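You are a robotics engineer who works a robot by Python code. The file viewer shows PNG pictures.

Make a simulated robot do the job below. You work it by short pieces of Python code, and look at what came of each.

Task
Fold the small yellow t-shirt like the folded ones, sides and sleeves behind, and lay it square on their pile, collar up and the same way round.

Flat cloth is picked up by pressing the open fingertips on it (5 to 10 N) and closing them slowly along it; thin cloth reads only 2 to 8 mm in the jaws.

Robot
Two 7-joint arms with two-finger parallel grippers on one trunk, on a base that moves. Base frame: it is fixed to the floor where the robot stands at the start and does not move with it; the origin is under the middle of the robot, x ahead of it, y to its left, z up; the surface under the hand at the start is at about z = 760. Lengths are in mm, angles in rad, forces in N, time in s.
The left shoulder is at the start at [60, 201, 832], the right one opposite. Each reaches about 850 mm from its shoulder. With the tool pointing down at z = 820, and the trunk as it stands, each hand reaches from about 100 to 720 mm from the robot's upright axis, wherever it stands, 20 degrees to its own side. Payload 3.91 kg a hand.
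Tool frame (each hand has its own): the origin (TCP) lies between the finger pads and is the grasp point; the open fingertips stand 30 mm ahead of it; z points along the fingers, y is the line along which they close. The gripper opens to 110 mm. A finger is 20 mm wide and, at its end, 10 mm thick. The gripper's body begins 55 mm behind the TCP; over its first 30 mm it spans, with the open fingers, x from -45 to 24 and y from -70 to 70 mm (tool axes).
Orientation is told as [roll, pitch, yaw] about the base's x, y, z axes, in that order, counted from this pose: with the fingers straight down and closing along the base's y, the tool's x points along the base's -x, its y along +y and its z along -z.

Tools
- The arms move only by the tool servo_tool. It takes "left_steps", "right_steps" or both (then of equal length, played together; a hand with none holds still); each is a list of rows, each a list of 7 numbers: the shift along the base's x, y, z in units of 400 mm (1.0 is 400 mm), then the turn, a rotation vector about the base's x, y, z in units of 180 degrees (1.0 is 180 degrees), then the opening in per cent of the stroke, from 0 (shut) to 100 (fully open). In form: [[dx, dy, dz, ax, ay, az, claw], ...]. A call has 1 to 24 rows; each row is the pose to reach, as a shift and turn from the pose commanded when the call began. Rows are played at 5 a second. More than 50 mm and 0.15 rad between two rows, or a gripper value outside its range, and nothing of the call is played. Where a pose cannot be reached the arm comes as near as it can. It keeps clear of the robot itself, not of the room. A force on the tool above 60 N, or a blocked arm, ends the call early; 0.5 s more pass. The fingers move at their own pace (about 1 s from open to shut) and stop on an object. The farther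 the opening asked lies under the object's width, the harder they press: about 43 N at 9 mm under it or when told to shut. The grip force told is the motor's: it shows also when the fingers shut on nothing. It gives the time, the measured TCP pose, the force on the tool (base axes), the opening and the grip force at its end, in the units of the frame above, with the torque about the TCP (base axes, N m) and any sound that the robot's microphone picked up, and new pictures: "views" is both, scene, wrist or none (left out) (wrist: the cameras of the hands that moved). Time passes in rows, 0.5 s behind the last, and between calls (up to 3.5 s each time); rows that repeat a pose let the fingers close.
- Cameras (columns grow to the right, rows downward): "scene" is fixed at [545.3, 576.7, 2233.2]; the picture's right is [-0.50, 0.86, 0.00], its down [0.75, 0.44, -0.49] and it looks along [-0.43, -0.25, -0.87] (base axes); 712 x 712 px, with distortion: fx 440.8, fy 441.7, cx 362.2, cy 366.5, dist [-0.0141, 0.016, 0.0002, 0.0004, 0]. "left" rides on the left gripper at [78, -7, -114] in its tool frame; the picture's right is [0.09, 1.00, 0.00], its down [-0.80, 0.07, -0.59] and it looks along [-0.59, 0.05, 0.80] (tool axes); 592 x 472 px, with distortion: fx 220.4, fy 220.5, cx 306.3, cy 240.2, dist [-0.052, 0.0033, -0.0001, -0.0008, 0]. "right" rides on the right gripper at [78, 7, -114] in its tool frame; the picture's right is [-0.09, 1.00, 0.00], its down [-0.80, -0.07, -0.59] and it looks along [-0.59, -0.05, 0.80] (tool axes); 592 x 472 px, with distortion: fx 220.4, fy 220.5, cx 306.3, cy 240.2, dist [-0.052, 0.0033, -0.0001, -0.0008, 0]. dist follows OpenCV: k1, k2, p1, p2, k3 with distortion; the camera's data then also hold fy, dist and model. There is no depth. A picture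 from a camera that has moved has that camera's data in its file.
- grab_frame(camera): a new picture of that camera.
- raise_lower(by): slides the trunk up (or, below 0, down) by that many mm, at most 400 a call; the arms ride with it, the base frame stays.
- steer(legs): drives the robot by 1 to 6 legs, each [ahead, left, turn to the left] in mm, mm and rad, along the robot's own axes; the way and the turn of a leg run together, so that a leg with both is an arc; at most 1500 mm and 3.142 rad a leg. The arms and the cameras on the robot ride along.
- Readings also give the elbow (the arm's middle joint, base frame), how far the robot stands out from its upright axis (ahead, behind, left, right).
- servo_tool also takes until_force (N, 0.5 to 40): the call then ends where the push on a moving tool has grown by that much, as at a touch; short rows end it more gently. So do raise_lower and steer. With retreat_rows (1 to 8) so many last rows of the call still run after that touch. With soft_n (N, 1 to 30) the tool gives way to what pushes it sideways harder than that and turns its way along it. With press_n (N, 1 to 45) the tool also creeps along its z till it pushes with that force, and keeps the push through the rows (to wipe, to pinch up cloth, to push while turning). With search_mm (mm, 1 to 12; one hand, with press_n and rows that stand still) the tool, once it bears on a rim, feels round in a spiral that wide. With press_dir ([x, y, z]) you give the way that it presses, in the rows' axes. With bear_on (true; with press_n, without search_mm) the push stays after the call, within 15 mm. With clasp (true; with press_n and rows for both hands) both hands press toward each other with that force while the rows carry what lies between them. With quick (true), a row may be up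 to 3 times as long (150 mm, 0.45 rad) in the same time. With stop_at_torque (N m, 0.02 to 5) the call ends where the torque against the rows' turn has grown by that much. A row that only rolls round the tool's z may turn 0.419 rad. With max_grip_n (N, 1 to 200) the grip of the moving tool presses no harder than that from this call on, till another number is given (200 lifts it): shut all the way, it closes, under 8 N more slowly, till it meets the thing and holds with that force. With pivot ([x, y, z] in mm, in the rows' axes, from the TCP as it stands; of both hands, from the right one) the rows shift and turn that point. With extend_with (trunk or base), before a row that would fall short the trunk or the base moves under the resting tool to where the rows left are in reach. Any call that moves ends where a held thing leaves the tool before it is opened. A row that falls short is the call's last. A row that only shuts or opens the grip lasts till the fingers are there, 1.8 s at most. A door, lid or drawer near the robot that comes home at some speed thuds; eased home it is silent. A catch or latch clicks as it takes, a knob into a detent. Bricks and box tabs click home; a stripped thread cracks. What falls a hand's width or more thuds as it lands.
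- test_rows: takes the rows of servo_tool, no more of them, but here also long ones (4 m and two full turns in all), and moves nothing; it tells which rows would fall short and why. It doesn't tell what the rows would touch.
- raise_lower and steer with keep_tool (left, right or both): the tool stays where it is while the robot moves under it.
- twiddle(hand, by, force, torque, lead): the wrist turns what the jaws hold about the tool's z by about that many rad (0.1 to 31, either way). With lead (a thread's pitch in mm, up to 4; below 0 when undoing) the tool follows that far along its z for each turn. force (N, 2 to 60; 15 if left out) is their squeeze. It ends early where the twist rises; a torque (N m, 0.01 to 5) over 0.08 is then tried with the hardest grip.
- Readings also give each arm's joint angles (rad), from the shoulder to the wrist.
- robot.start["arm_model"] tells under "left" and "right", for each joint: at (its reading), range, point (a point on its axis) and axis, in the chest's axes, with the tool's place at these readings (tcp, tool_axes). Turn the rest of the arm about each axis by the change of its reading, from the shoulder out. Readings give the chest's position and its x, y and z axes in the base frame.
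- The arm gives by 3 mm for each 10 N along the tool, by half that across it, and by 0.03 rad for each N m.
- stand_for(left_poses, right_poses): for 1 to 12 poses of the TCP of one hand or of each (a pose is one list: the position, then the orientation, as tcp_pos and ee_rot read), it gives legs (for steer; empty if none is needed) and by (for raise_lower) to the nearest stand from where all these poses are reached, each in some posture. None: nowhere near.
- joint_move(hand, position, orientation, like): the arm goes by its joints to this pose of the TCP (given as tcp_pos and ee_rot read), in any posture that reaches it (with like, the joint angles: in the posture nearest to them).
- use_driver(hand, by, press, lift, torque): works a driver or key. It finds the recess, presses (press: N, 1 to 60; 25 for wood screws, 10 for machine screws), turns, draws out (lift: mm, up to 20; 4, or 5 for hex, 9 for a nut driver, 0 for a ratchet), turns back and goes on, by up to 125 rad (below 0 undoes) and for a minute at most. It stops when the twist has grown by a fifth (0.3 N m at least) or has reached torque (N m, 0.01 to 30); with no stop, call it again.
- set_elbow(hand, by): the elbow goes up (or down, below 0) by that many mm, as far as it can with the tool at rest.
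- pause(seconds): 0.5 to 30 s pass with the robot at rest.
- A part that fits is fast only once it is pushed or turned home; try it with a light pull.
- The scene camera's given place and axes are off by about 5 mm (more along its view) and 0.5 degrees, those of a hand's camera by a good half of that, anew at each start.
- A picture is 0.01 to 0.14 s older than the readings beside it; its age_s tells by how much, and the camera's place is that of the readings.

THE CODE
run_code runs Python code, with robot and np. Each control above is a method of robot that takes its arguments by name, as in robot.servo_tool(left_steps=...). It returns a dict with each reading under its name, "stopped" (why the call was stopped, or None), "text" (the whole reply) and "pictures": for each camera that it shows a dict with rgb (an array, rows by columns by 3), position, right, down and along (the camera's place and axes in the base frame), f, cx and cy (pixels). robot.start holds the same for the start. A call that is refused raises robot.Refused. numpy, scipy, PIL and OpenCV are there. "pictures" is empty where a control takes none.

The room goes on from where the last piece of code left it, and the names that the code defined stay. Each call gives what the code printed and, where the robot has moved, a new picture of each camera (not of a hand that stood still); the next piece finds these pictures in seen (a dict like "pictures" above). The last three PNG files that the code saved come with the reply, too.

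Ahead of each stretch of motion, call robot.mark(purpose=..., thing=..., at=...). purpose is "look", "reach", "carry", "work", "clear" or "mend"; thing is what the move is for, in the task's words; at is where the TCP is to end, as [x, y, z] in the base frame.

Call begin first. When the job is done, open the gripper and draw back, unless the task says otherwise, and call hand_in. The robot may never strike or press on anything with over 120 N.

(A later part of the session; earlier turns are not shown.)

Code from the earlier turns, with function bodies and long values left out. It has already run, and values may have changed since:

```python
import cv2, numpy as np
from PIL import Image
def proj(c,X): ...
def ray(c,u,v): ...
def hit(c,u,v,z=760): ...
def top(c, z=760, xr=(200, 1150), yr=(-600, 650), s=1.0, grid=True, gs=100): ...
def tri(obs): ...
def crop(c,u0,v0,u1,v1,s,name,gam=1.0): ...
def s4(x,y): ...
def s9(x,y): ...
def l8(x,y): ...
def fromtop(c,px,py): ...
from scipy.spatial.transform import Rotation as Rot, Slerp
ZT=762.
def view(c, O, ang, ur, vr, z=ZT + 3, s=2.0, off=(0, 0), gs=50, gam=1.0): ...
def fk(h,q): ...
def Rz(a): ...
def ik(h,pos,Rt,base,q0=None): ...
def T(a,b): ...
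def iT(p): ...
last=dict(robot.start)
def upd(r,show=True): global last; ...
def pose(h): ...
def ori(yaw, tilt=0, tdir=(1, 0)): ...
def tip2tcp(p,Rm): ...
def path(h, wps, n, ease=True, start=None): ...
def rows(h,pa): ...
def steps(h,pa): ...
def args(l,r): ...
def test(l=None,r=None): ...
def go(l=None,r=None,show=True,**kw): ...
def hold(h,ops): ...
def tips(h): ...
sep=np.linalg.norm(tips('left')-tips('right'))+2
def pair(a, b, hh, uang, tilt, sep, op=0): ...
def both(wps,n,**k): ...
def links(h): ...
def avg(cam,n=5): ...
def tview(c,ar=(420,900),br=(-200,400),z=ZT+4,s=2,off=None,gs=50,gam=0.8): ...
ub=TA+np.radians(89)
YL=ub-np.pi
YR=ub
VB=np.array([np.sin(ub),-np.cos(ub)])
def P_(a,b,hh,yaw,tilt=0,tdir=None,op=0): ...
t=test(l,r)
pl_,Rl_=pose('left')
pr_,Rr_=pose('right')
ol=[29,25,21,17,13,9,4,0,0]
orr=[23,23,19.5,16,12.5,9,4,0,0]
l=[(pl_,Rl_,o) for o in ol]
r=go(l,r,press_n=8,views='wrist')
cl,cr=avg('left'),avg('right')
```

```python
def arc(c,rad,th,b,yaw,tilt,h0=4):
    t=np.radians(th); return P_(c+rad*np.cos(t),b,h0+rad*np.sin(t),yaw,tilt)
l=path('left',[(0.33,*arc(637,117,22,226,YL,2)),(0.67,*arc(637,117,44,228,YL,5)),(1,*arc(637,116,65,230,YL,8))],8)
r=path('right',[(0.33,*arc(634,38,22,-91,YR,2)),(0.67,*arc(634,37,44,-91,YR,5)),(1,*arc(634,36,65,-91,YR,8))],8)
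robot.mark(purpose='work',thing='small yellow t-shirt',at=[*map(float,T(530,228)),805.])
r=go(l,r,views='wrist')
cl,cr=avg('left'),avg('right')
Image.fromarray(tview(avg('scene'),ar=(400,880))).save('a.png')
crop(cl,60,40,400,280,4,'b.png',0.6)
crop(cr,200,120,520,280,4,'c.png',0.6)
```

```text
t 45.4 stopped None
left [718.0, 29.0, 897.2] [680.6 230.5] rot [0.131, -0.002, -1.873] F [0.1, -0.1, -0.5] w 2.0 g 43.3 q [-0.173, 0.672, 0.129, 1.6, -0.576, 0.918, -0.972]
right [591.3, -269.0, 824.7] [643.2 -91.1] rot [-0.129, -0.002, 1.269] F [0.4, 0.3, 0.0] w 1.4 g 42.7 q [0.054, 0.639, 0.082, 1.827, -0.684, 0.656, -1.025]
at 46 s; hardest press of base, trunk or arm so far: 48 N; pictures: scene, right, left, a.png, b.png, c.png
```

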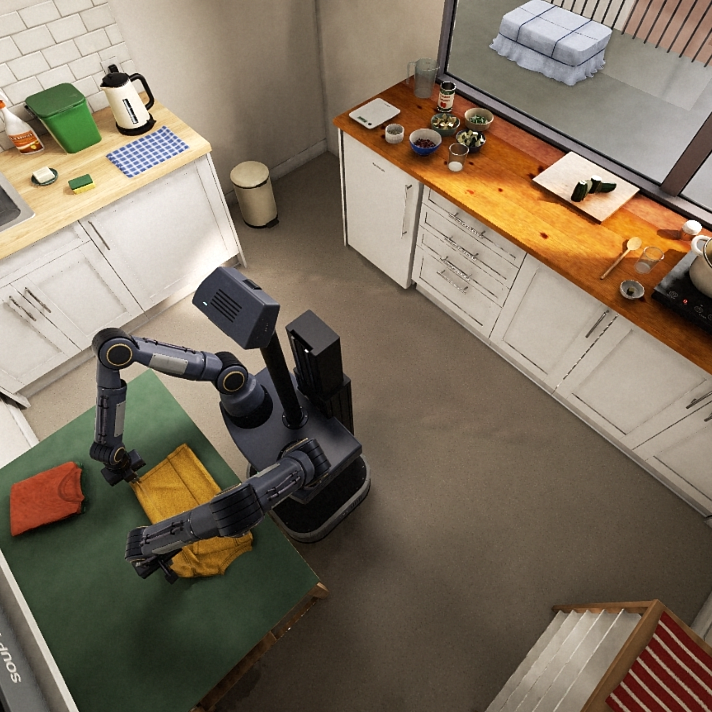

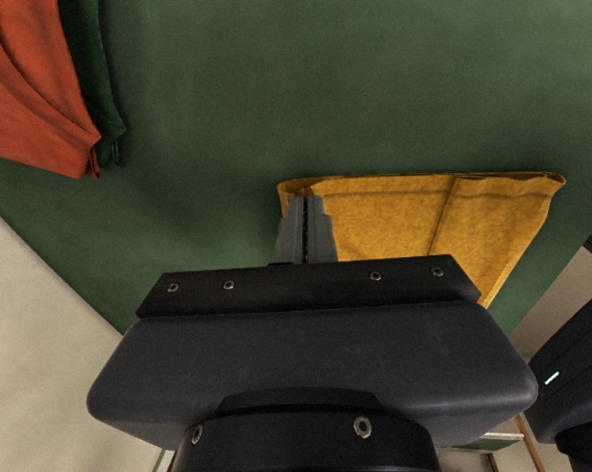

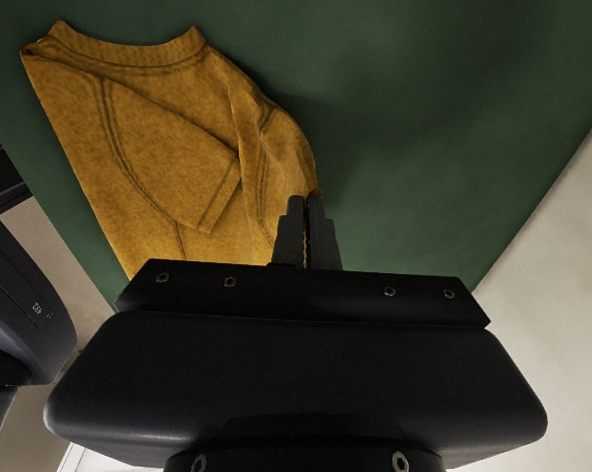

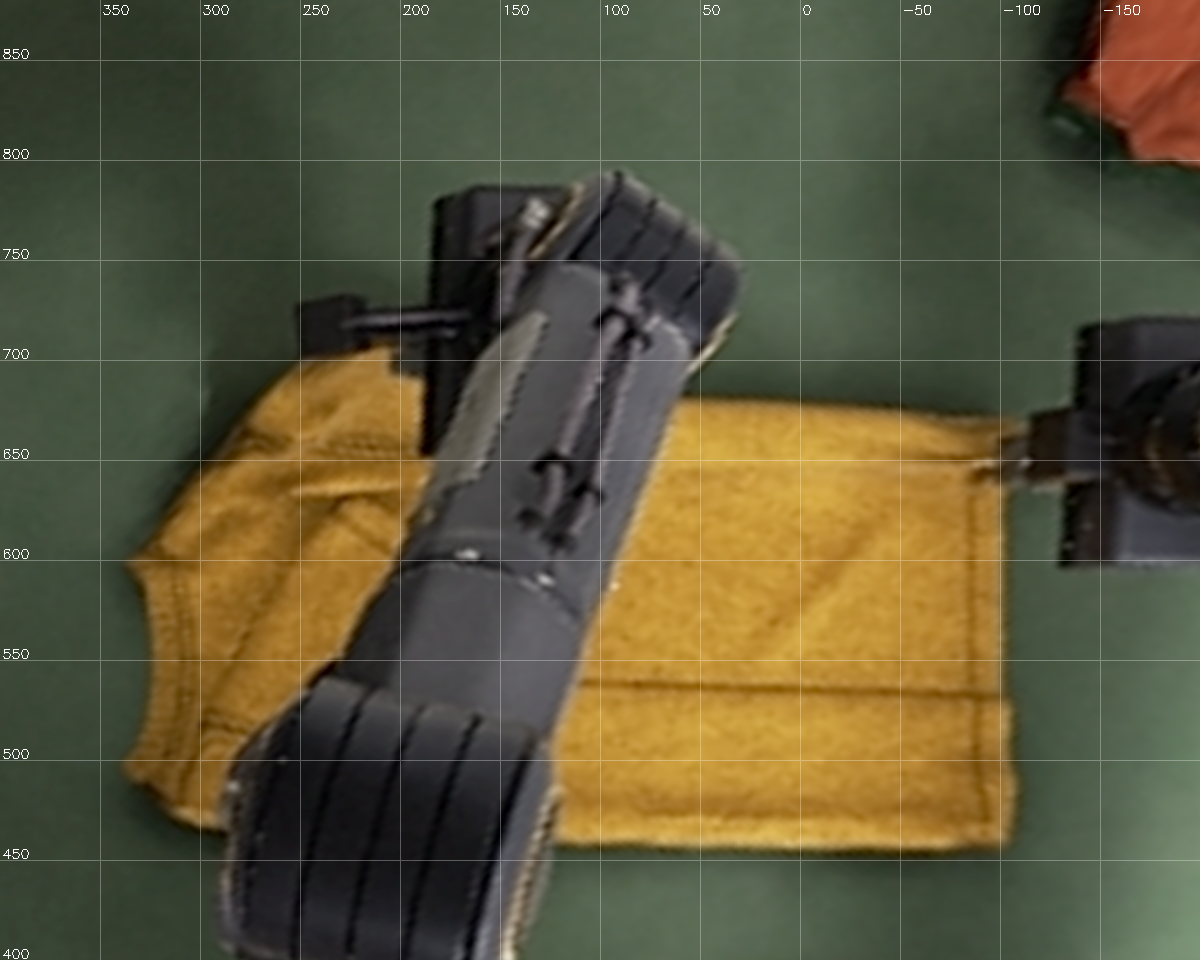

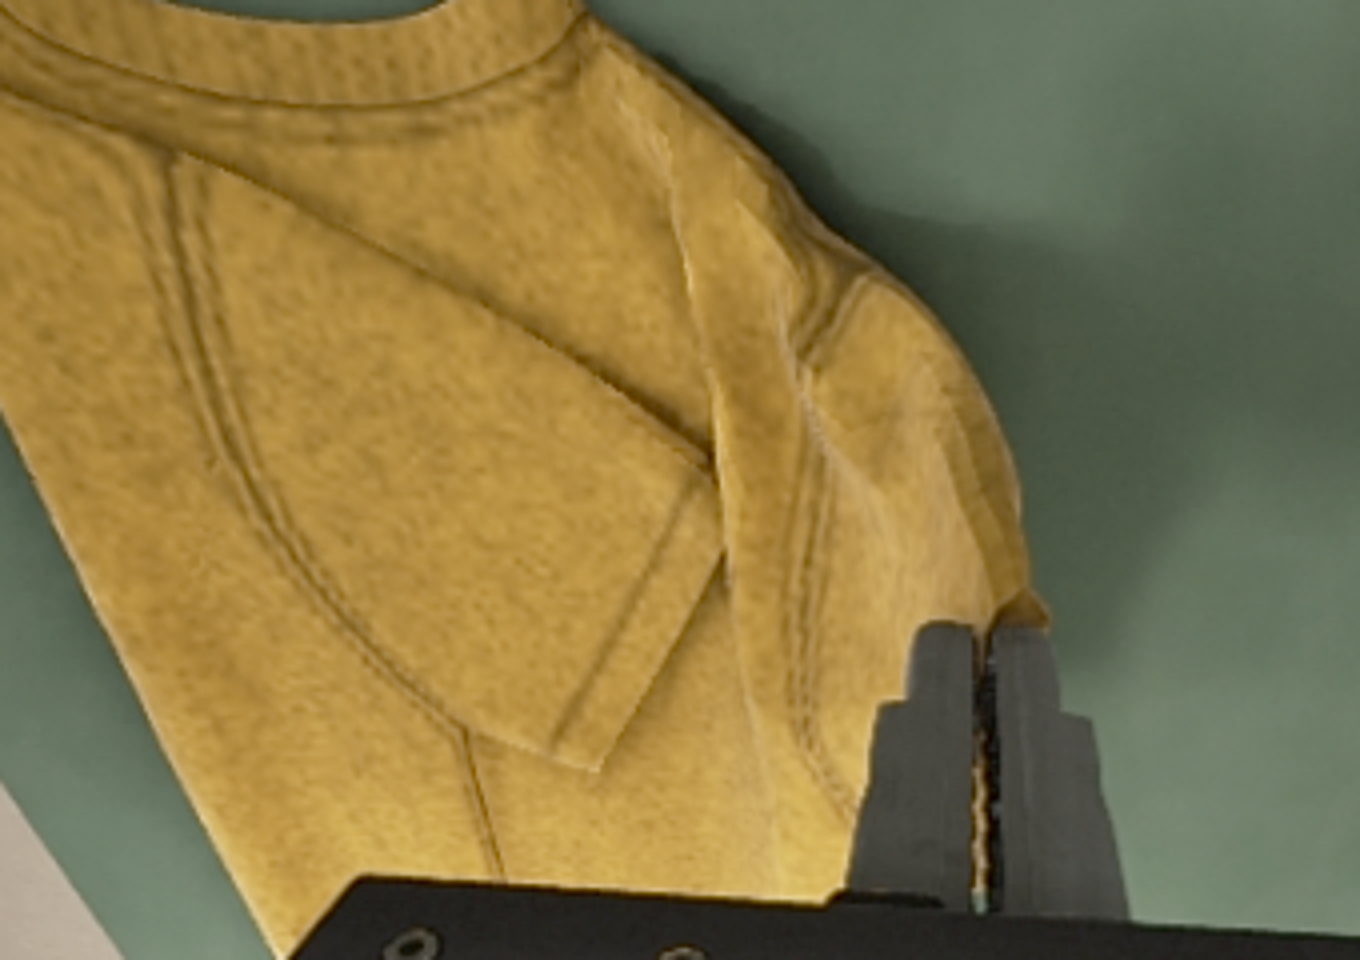

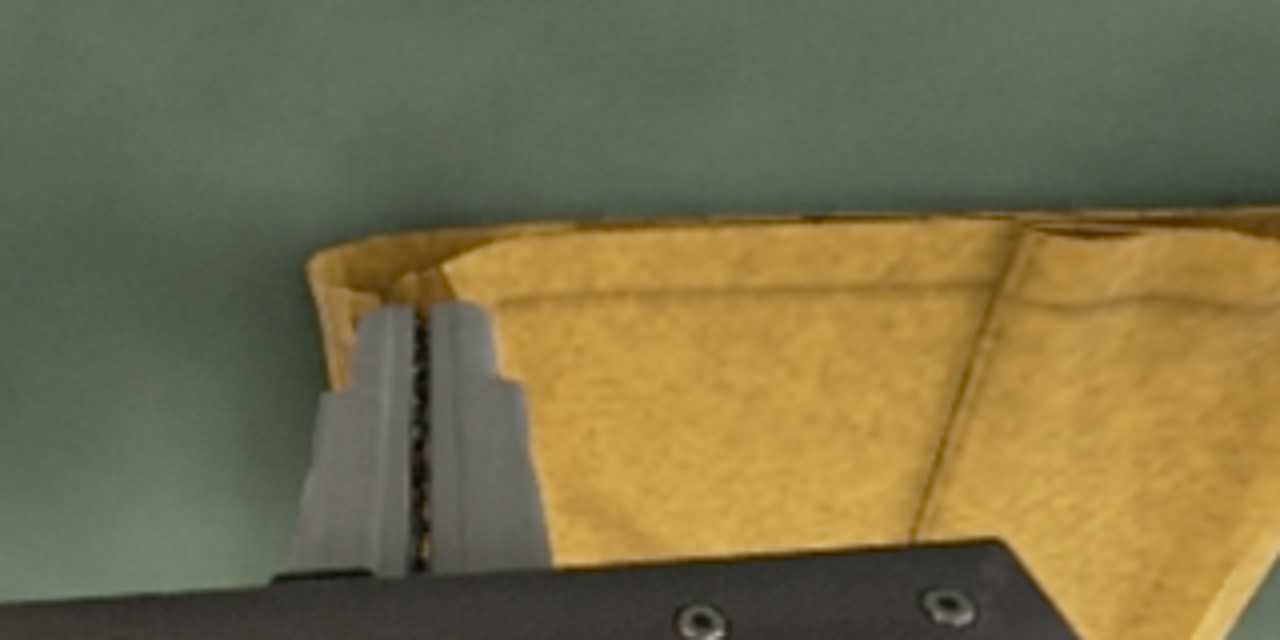

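```python
l=path('left',[(0.22,*P_(635,231,121,YL,11)),(0.5,*P_(580,231,98,YL,15)),(0.78,*P_(541,229,52,YL,18)),(1,*P_(524,228,16,YL,20))],13)
r=path('right',[(0.22,*P_(622,-91,50,YR,12)),(0.5,*P_(597,-91,46,YR,17)),(0.78,*P_(579,-91,27,YR,22)),(1,*P_(572,-91,12,YR,25))],13)
t=test(l,r)
if 'every row' in t['text']:
    r=go(l,r,views='wrist')
    cl,cr=avg('left'),avg('right')
    Image.fromarray(tview(avg('scene'),ar=(400,750))).save('a.png')
    crop(cl,200,20,540,280,4,'b.png',0.6)
    crop(cr,150,120,470,280,4,'c.png',0.6)
```

```text
[(np.float64(21.2), 0.023), (np.float64(10.2), 0.029)]
every row is in reach
t 48.8 stopped None
left [557.9, 73.6, 806.1] [514.4 228.1] rot [0.344, 0.003, -1.876] F [-0.1, -0.5, 0.2] w 2.0 g 42.5 q [-0.661, 0.646, -0.342, 2.381, -1.799, 0.244, 0.534]
right [510.9, -245.0, 801.8] [559.3 -90.8] rot [-0.431, 0.003, 1.274] F [0.4, 0.3, 0.3] w 1.4 g 43.4 q [-0.735, 0.777, -0.909, 2.342, -0.846, -0.279, -0.642]
at 51 s; hardest press of base, trunk or arm so far: 48 N; pictures: scene, right, left, a.png, b.png, c.png
```

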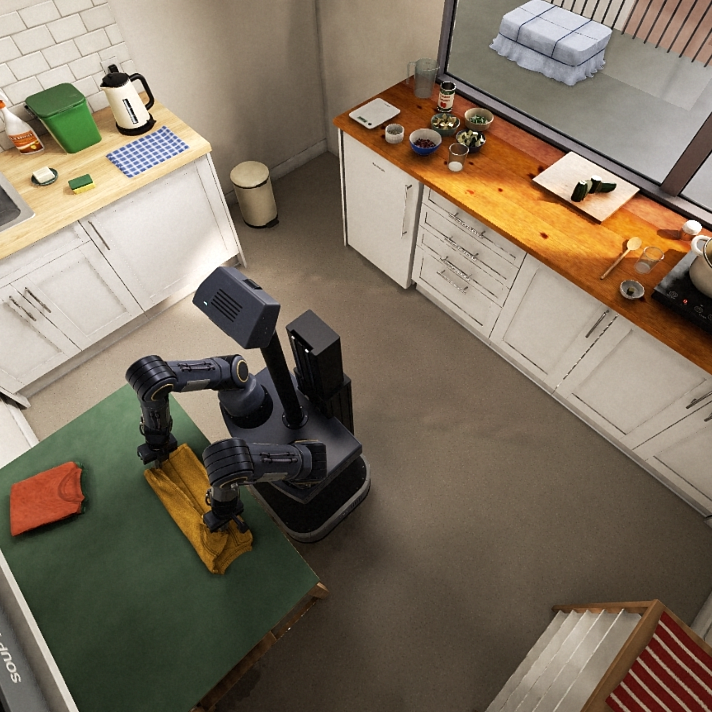

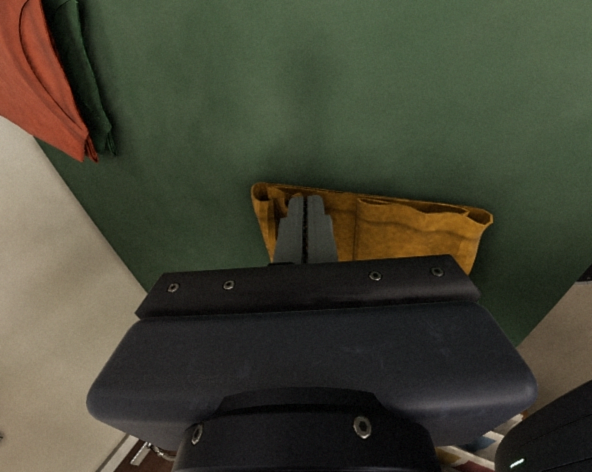

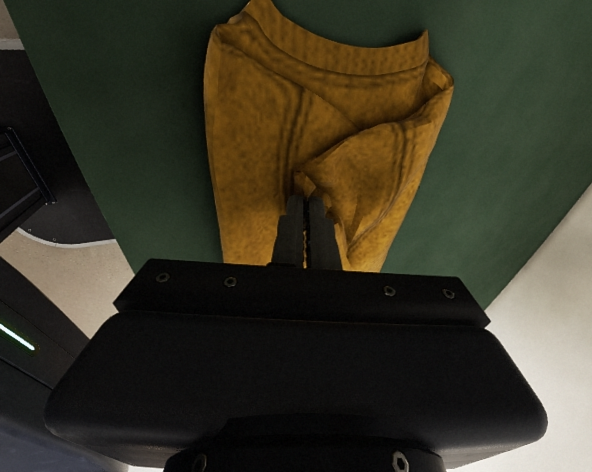

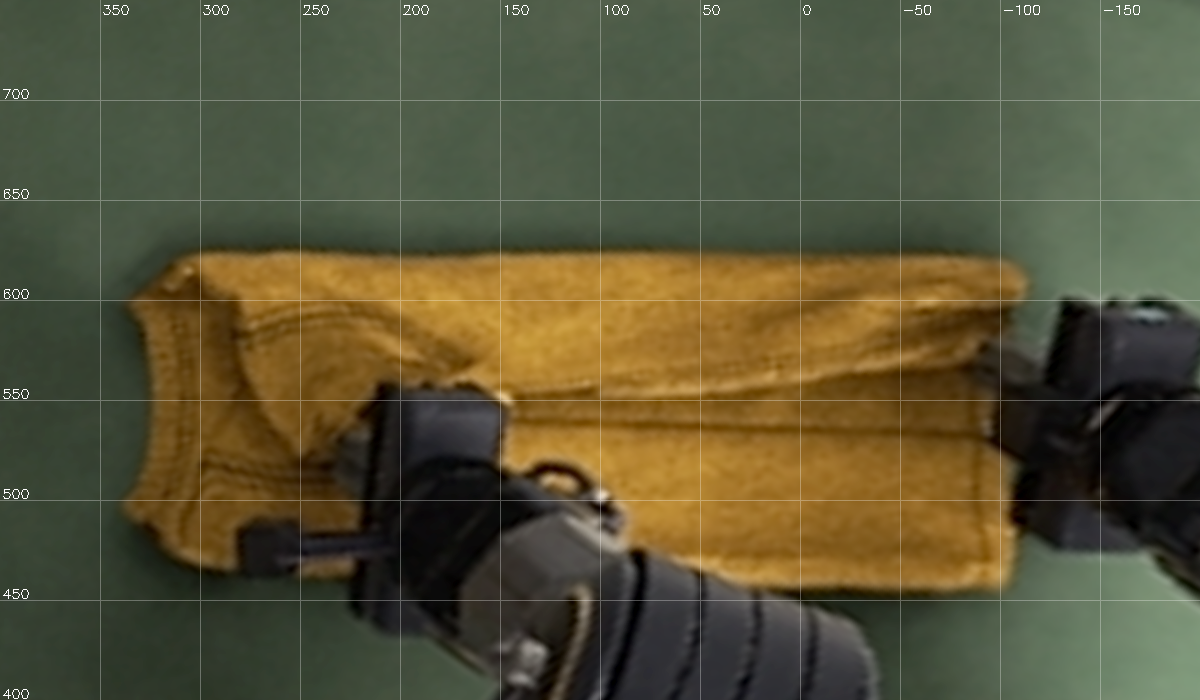

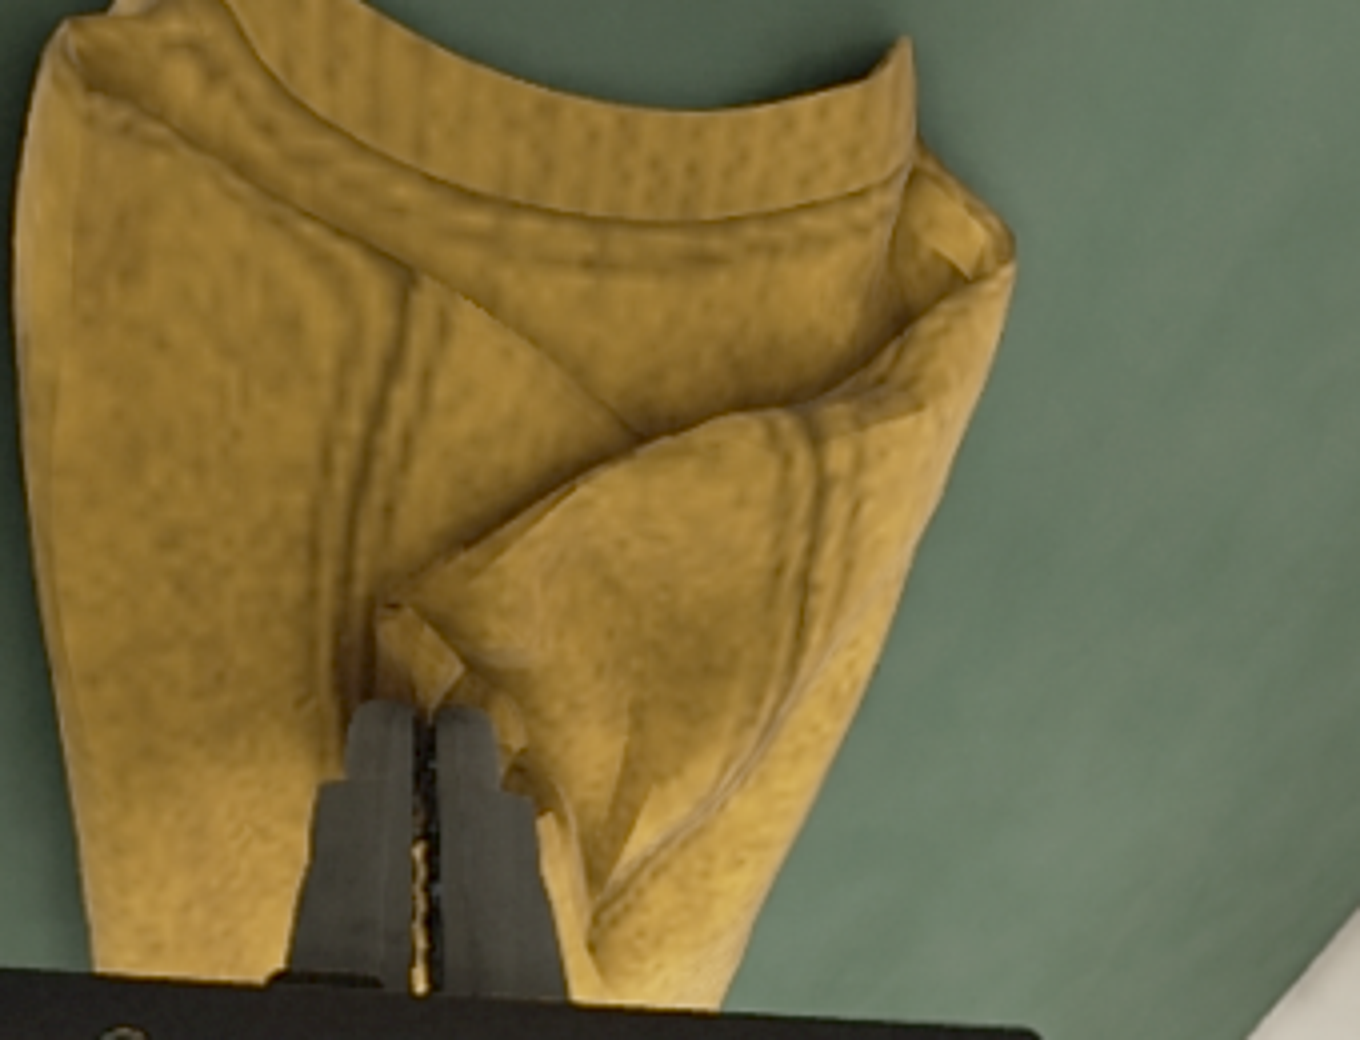

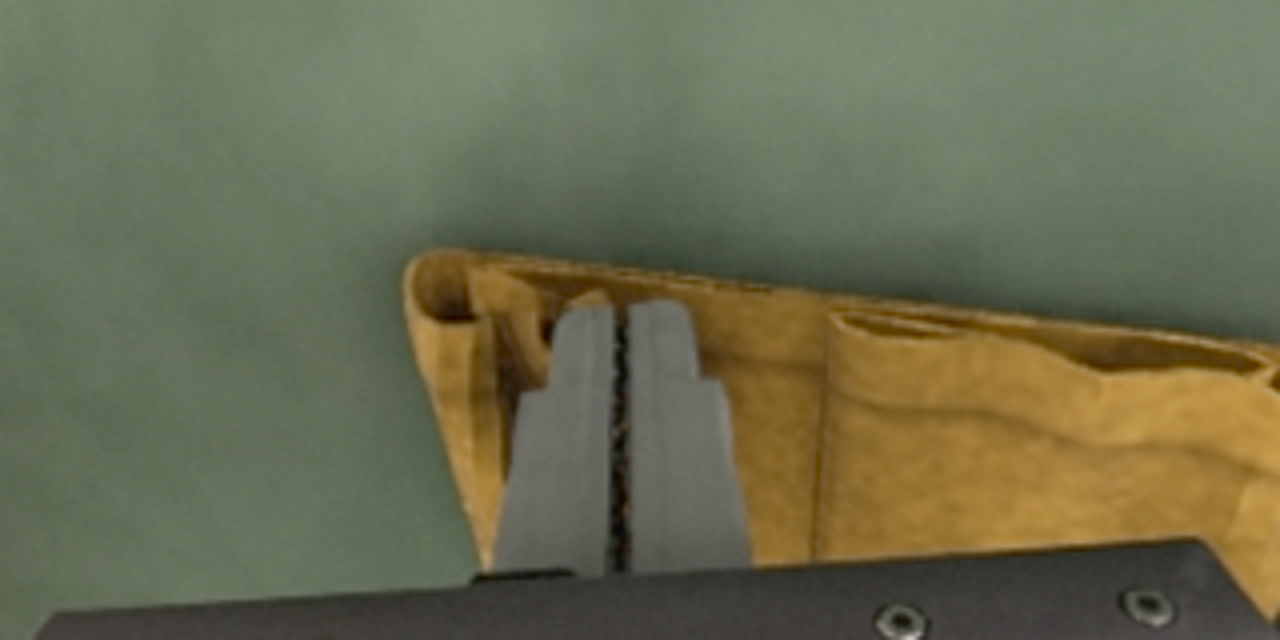

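```python
l=path('left',[(0.17,*P_(524,228,18,YL,20,op=10)),(0.34,*P_(522,228,21,YL,20,op=18)),(0.6,*P_(503,228,42,YL,14,op=18)),(1,*P_(505,200,135,YL,3,op=30))],9,ease=False)
r=path('right',[(0.17,*P_(572,-91,14,YR,25,op=10)),(0.34,*P_(571,-91,17,YR,25,op=16)),(0.6,*P_(555,-93,38,YR,20,op=16)),(1,*P_(570,-120,120,YR,3,op=30))],9,ease=False)
t=test(l,r)
if 'every row' in t['text']:
    robot.mark(purpose='clear',thing='small yellow t-shirt',at=[float(x) for x in l[-1][0]])
    r=go(l,r,views='wrist')
    cl,cr=avg('left'),avg('right')
    Image.fromarray(tview(avg('scene'),ar=(400,750))).save('a.png')
    crop(cl,200,20,500,280,4,'b.png',0.6)
    crop(cr,200,120,470,280,5,'c.png',0.6)
```

```text
[(np.float64(36.3), 0.053), (np.float64(33.9), 0.082)]
every row is in reach
t 53.5 stopped None
left [539.4, 49.5, 926.9] [503.5 199.8] rot [0.058, 0.002, -1.871] F [-0.1, 0.1, -0.2] w 33.0 g 0.1 q [-0.412, 0.337, 0.127, 2.1, -0.483, 0.901, -0.719]
right [511.3, -275.2, 911.5] [ 568.2 -119.6] rot [-0.056, 0.002, 1.258] F [0.2, 0.2, -0.2] w 33.4 g 0.1 q [-0.054, 0.3, -0.038, 1.977, -0.457, 0.862, -1.237]
at 54 s; hardest press of base, trunk or arm so far: 48 N; pictures: scene, right, left, a.png, b.png, c.png
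```

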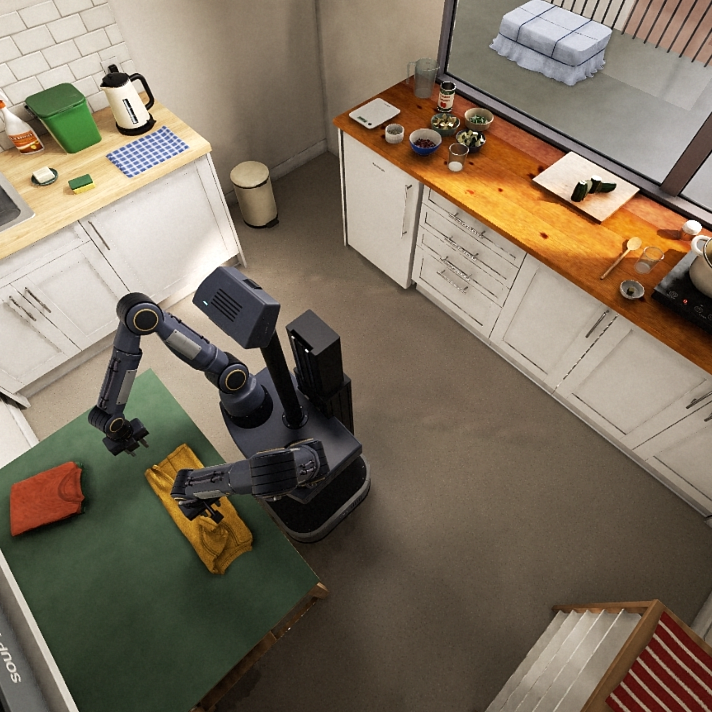

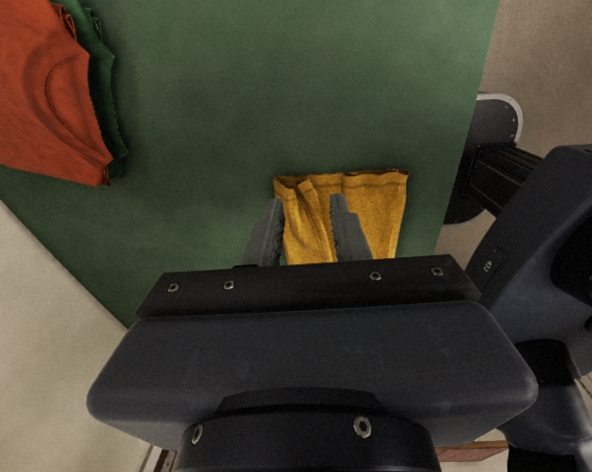

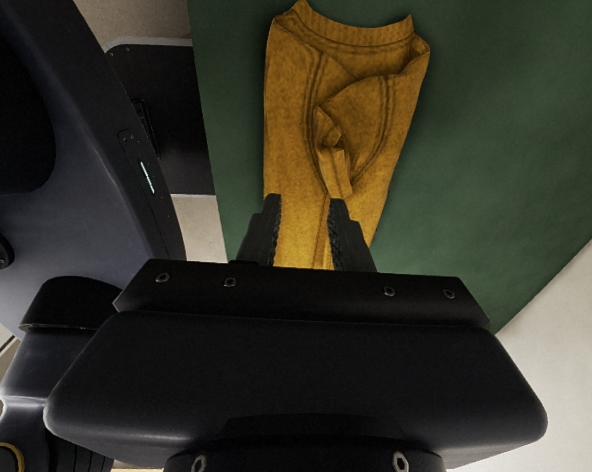

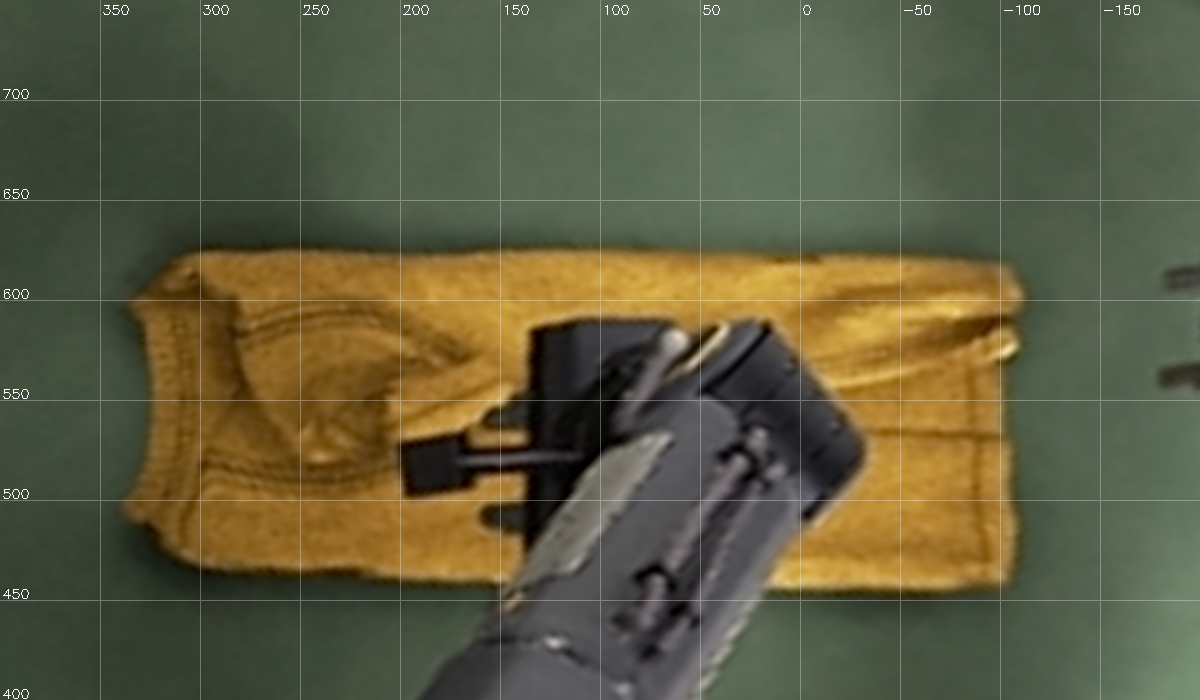

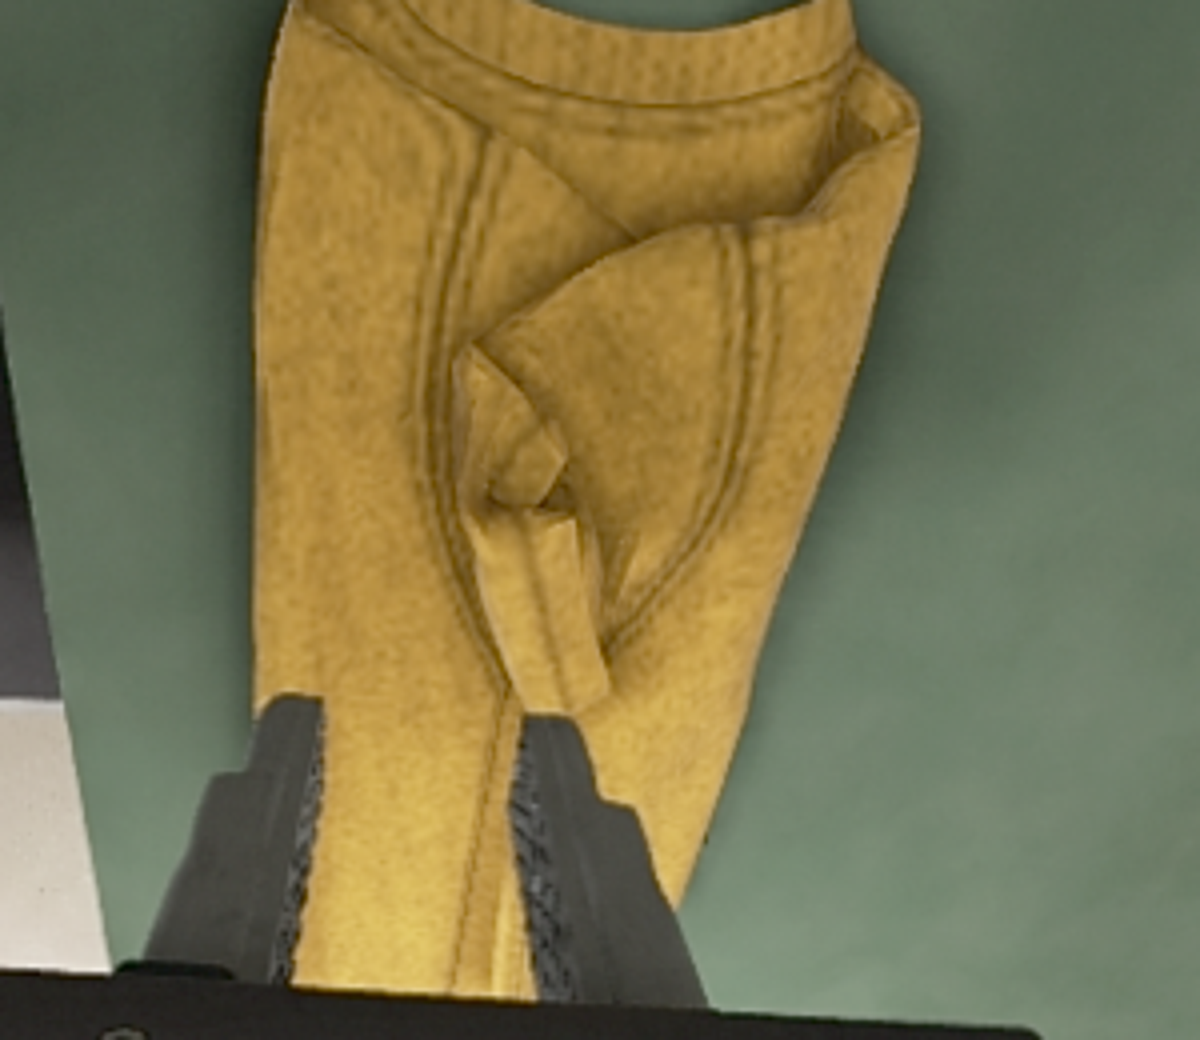

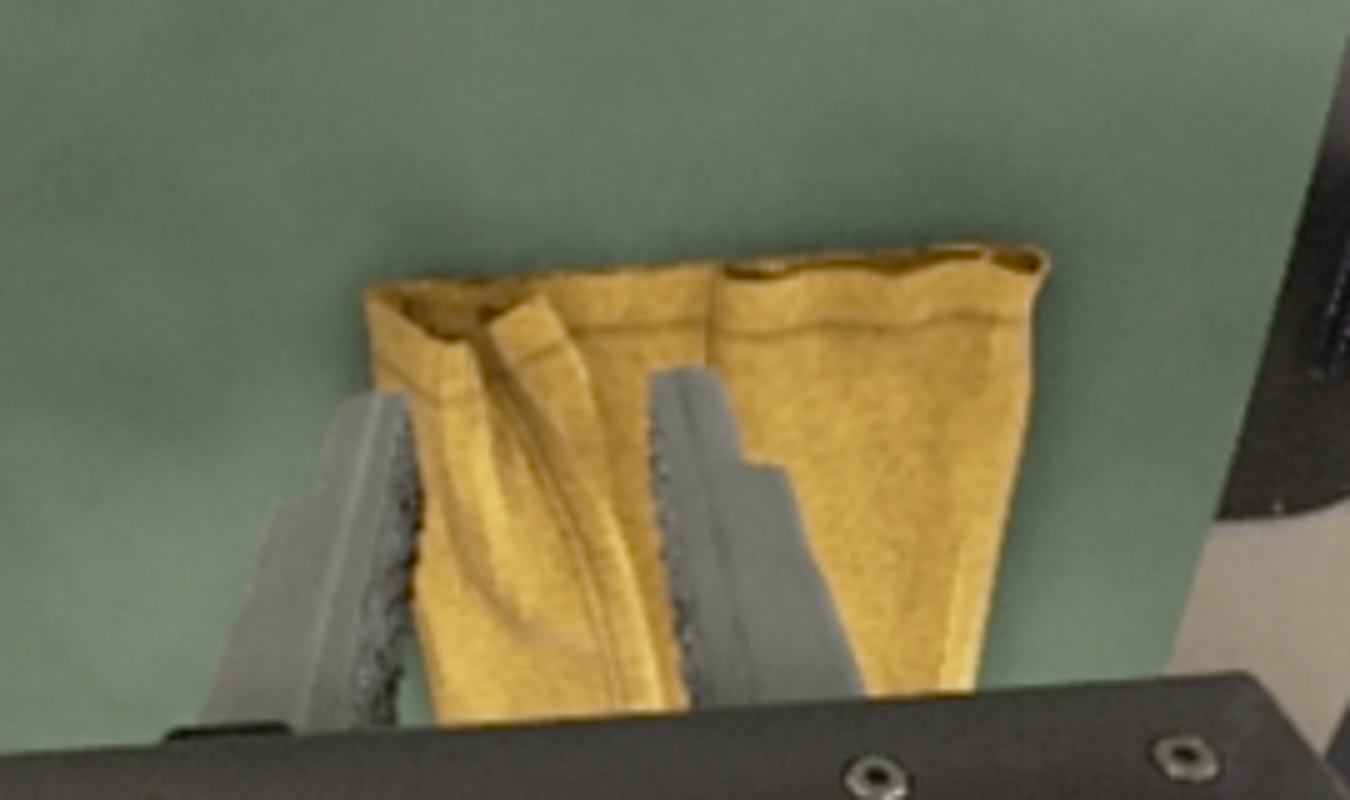

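```python
P4=dict(left=cl,right=cr)
def segd(p,q,r,s):
    t=np.linspace(0,1,9)[:,None]; A=p+(q-p)*t; B=r+(s-r)*t
    return np.linalg.norm(A[:,None]-B[None],axis=2).min()
def elbow(Sh,W,phi):
    d=W-Sh; Lh=np.linalg.norm(d)
    if Lh>632 or Lh<200: return None
    e=d/Lh; x=(338**2-312**2+Lh*Lh)/(2*Lh); hh=np.sqrt(max(338**2-x*x,0))
    up=np.array([0,0,1.])-e*e[2]; up/=np.linalg.norm(up); sd=np.cross(up,e)
    return Sh+e*x+hh*(np.cos(phi)*up+np.sin(phi)*sd)
def wrists(b,hh,tl,vn=12,vf=8):
    o=[]
    for a,v in ((478,-vn),(600,vf)):
        d=np.array([np.tan(np.radians(v)),np.tan(np.radians(tl)),1]); d/=np.linalg.norm(d)
        tp=np.array([a,b,762+hh]); o.append((tp,tp+235*d))
    return o
keys=[(-72,0,0),(0,130,8),(115,185,16),(230,130,24),(290,22,30)]
res=[]
for ln in (True,False):
  for a0 in (0,40,80,120,160):
    for b0 in range(-100,500,50):
      for hg in range(-45,50,15):
        c,s_=np.cos(np.radians(hg)),np.sin(np.radians(hg))
        if a0+170*c+230*abs(s_)>385: continue
        SL=np.array([a0+60*c-201*s_,b0+60*s_+201*c,1002.]); SR=np.array([a0+60*c+201*s_,b0+60*s_-201*c,1002.])
        m=1e9
        for k in keys:
            n_,f_=wrists(*k); (tL,WL),(tR,WR)=(n_,f_) if ln else (f_,n_)
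            EL=elbow(SL,WL,0.25); ER=elbow(SR,WR,-0.25)
            if EL is None or ER is None: m=-1;break
            A=[(SL,EL),(EL,WL),(WL,0.5*(WL+tL))]; B=[(SR,ER),(ER,WR),(WR,0.5*(WR+tR))]
            m=min(m,min(segd(*x,*y) for i,x in enumerate(A) for j,y in enumerate(B) if i+j<4))
        if m>0: res.append((round(m),ln,a0,b0,hg))
res.sort(reverse=True); print(res[:25]); print([x for x in res if x[1]][:10])
print(iT(np.array(last['robot x, y, heading'])))
```

```text
[(135, False, 160, 200, 0), (132, True, 160, 150, 0), (130, True, 120, 100, 15), (128, False, 160, 150, 0), (125, False, 160, 250, -15), (124, False, 120, 300, -30), (123, False, 120, 200, -15), (123, False, 80, 200, -15), (121, True, 80, 150, 15), (118, True, 160, 200, 0), (118, False, 160, 100, 0), (117, True, 40, 100, 30), (117, False, 120, 150, 0), (117, False, 80, 150, -15), (114, True, 160, 100, 15), (114, True, 120, 200, 0), (114, False, 80, 250, -30), (113, True, 80, 200, 15), (112, True, 120, 150, 15), (111, True, 160, 250, 0), (111, True, 120, 50, 30), (111, False, 160, 50, 0), (110, False, 120, 100, 0), (109, False, 80, 100, -15), (108, True, 120, 250, 0)]
[(132, True, 160, 150, 0), (130, True, 120, 100, 15), (121, True, 80, 150, 15), (118, True, 160, 200, 0), (117, True, 40, 100, 30), (114, True, 160, 100, 15), (114, True, 120, 200, 0), (113, True, 80, 200, 15), (112, True, 120, 150, 15), (111, True, 160, 250, 0)]
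[159.  119.7]
at 54 s; hardest press of base, trunk or arm so far: 48 N; pictures: none, as the robot has not moved
```

```python
UB=np.array([np.cos(ub),np.sin(ub)])   # toward the collar
Y0=ub-np.pi/2
def Q_(a,b,hh,yaw,tl=0,vt=0,op=0):
    # tl: wrist leans toward the collar; vt: wrist leans away from the robot (deg)
    Rm=Rot.from_rotvec(np.radians(tl)*np.cross([0,0,-1.],np.r_[-UB,0])).as_matrix()@ori(yaw,vt,-VB)
    return (tip2tcp(np.r_[T(a,b),ZT+hh],Rm),Rm,op)
YN=Y0; YF=Y0+np.pi
l=[Q_(540,195,100,Y0-0.7,op=45),Q_(577,192,45,YN,op=45),Q_(577,192,9,YN,op=45),Q_(490,192,9,YN,op=45),Q_(478,100,70,YN,0,-6,40),Q_(478,-72,2,YN,0,-10,40)]
r=[Q_(600,-100,100,YF-0.8,op=40),Q_(612,-72,60,YF,0,5,40),Q_(612,-72,45,YF,0,8,40),Q_(612,-72,45,YF,0,8,40),Q_(612,-72,30,YF,0,8,40),Q_(598,-72,2,YF,0,8,40)]
for b,hh,tl in keys[1:]:
    l.append(Q_(478,b,hh,YN,tl,-10)); r.append(Q_(598,b,hh,YF,tl,8))
t=test(l,r)
```

```text
[(np.float64(185.0), 0.869), (np.float64(148.7), 0.804)]
every row is in reach
at 54 s; hardest press of base, trunk or arm so far: 48 N; pictures: scene
```

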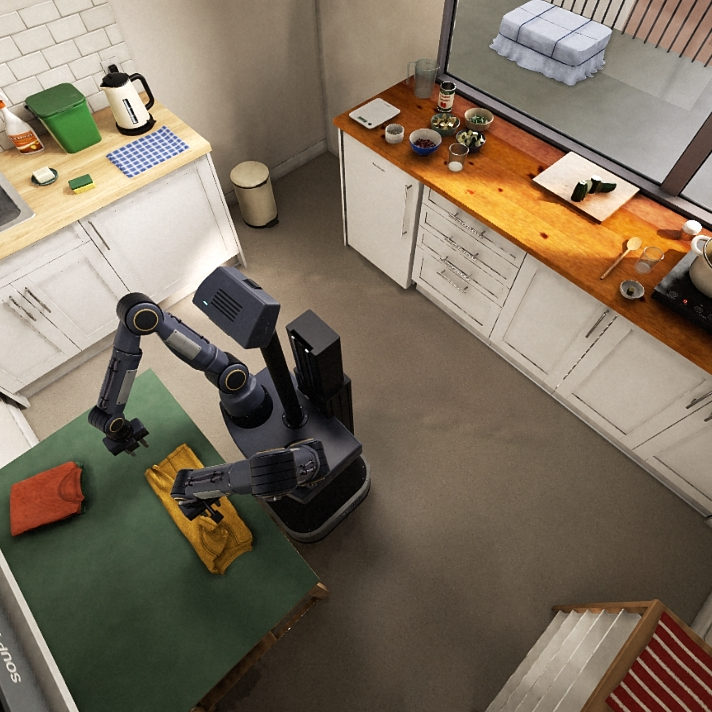

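```python
l=path('left',[(1,*Q_(578,192,42,YN,op=45))],14)
r=path('right',[(1,*Q_(616,-74,55,YF,0,8,40))],14)
t=test(l,r)
if 'every row' in t['text']:
    robot.mark(purpose='reach',thing='small yellow t-shirt',at=[float(x) for x in l[-1][0]])
    r=go(l,r,views='wrist')
    cl,cr=avg('left'),avg('right')
    crop(cl,160,100,460,280,4,'a.png',0.6)
    crop(cr,160,100,460,280,4,'b.png',0.6)
```

```text
[(np.float64(10.4), 0.137), (np.float64(8.3), 0.139)]
every row is in reach
t 56.8 stopped None
left [608.6, 20.8, 834.4] [578.  191.8] rot [0.003, 0.002, -0.302] F [0.0, 0.0, -0.3] w 48.0 g 0.1 q [-0.546, 0.716, -0.246, 1.888, -0.269, 0.695, 0.552]
right [573.8, -246.7, 846.4] [620.1 -74.7] rot [0.0, -0.143, 2.84] F [-0.1, 0.0, 0.1] w 42.4 g 0.1 q [0.141, 0.689, 0.283, 1.691, -0.592, 1.056, -2.639]
at 57 s; hardest press of base, trunk or arm so far: 48 N; pictures: scene, right, left, a.png, b.png
```

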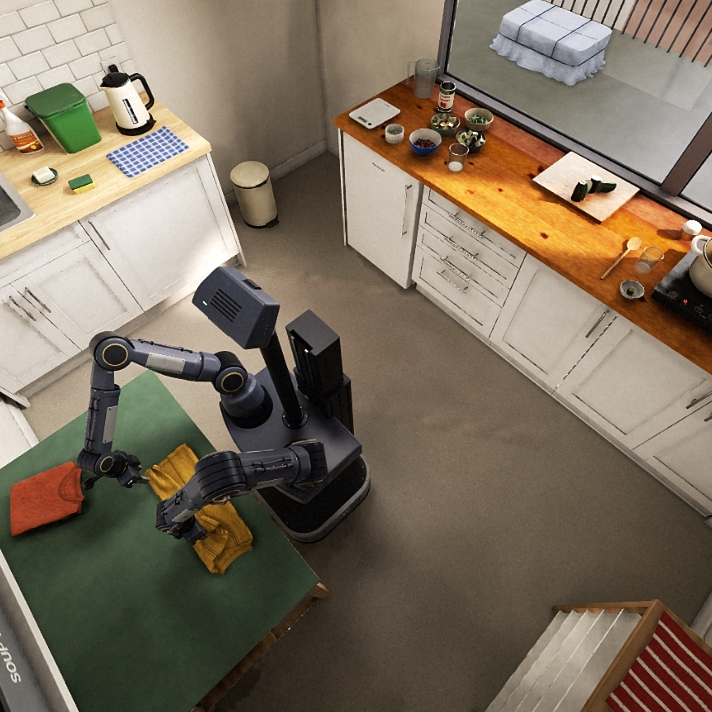

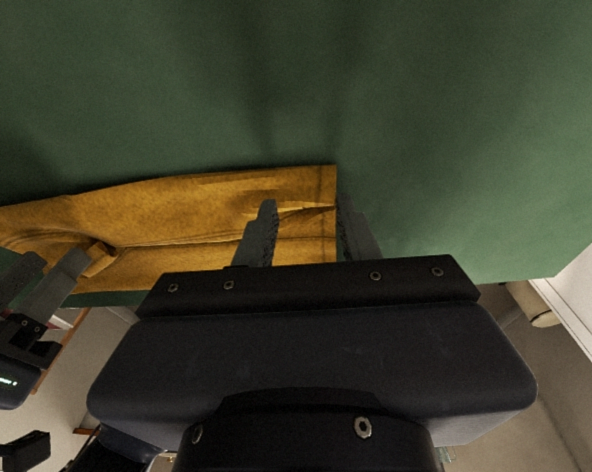

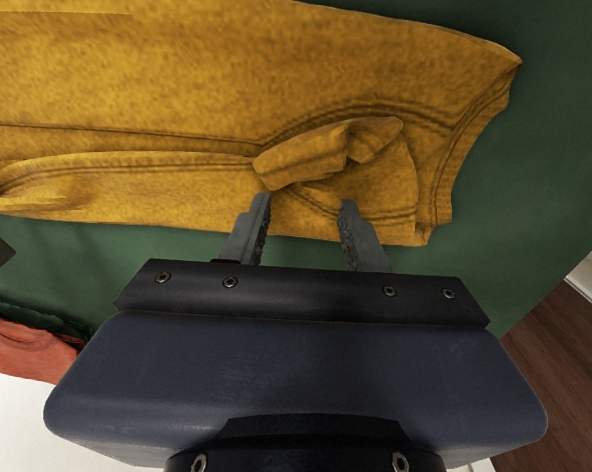

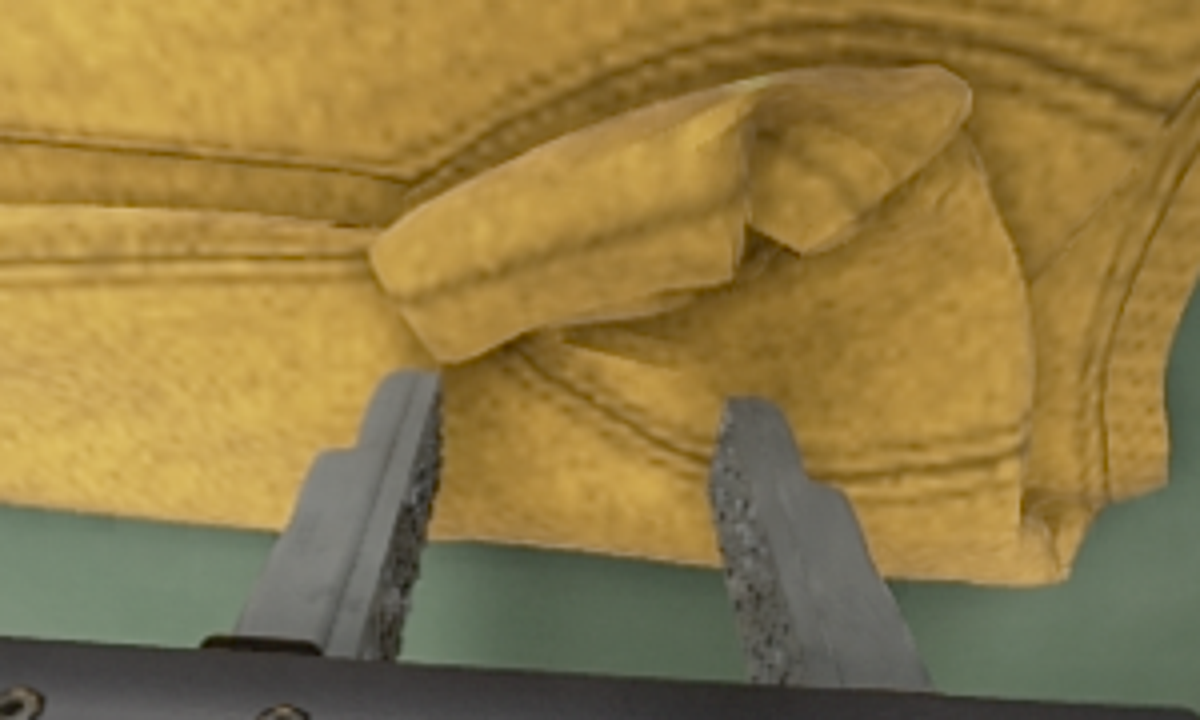

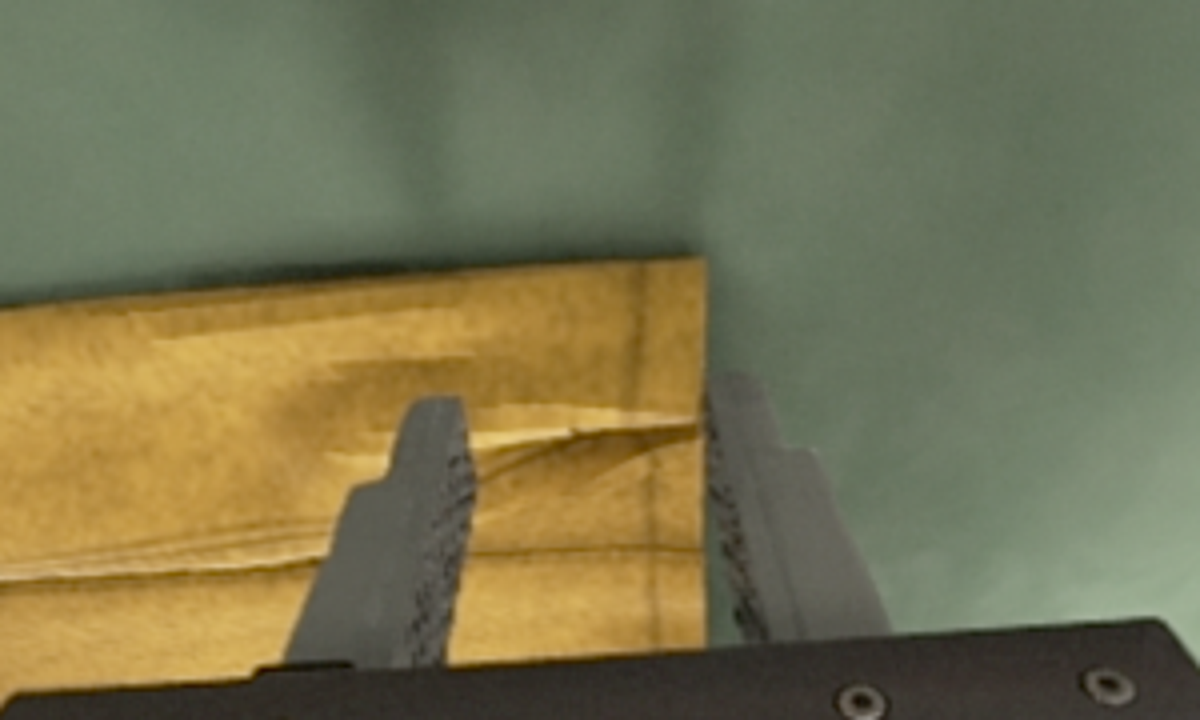

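```python
def px(x,y,u0,v0,s): return (u0+x/s-0.5,v0+y/s-0.5)
for n,p_old,p_new in [('lowcorner',(610,692),(443,365)),('mid',(575,520),(732,282)),('tip',(565,460),(803,253)),('topfold',(470,345),(965,90)),('shoulder',(918,125),(1065,580))]:
    X,e=tri([(P4['left'],*px(*p_old,200,20,4)),(cl,*px(*p_new,160,100,4))]); print(n,iT(X),round(X[2],1),e)
for n,p_old,p_new in [('hemcorner',(365,292),(706,258)),('crest',(465,342),(703,418))]:
    X,e=tri([(P4['right'],*px(*p_old,200,120,5)),(cr,*px(*p_new,160,100,4))]); print(n,iT(X),round(X[2],1),e)
```

```text
lowcorner [575.1 163.3] 777.9 [array([0.6, 0.4]), array([ 0.4, -1. ])]
mid [552.1 218.1] 785.0 [array([0.2, 0.1]), array([ 0.1, -0.3])]
tip [548.1 232.3] 777.5 [array([ 0., -0.]), array([-0., -0.])]
topfold [518.8 257.9] 770.3 [array([-0.6, -0.1]), array([-0.2,  1. ])]
shoulder [622.2 315.3] 777.1 [array([-0.1, -0.1]), array([-0.1,  0.1])]
hemcorner [ 622.1 -102.2] 760.0 [array([0., 0.]), array([ 0., -0.])]
crest [595.2 -97.7] 784.3 [array([-0.5, -0.7]), array([-0.9,  0.7])]
at 57 s; hardest press of base, trunk or arm so far: 48 N; pictures: none, as the robot has not moved
```

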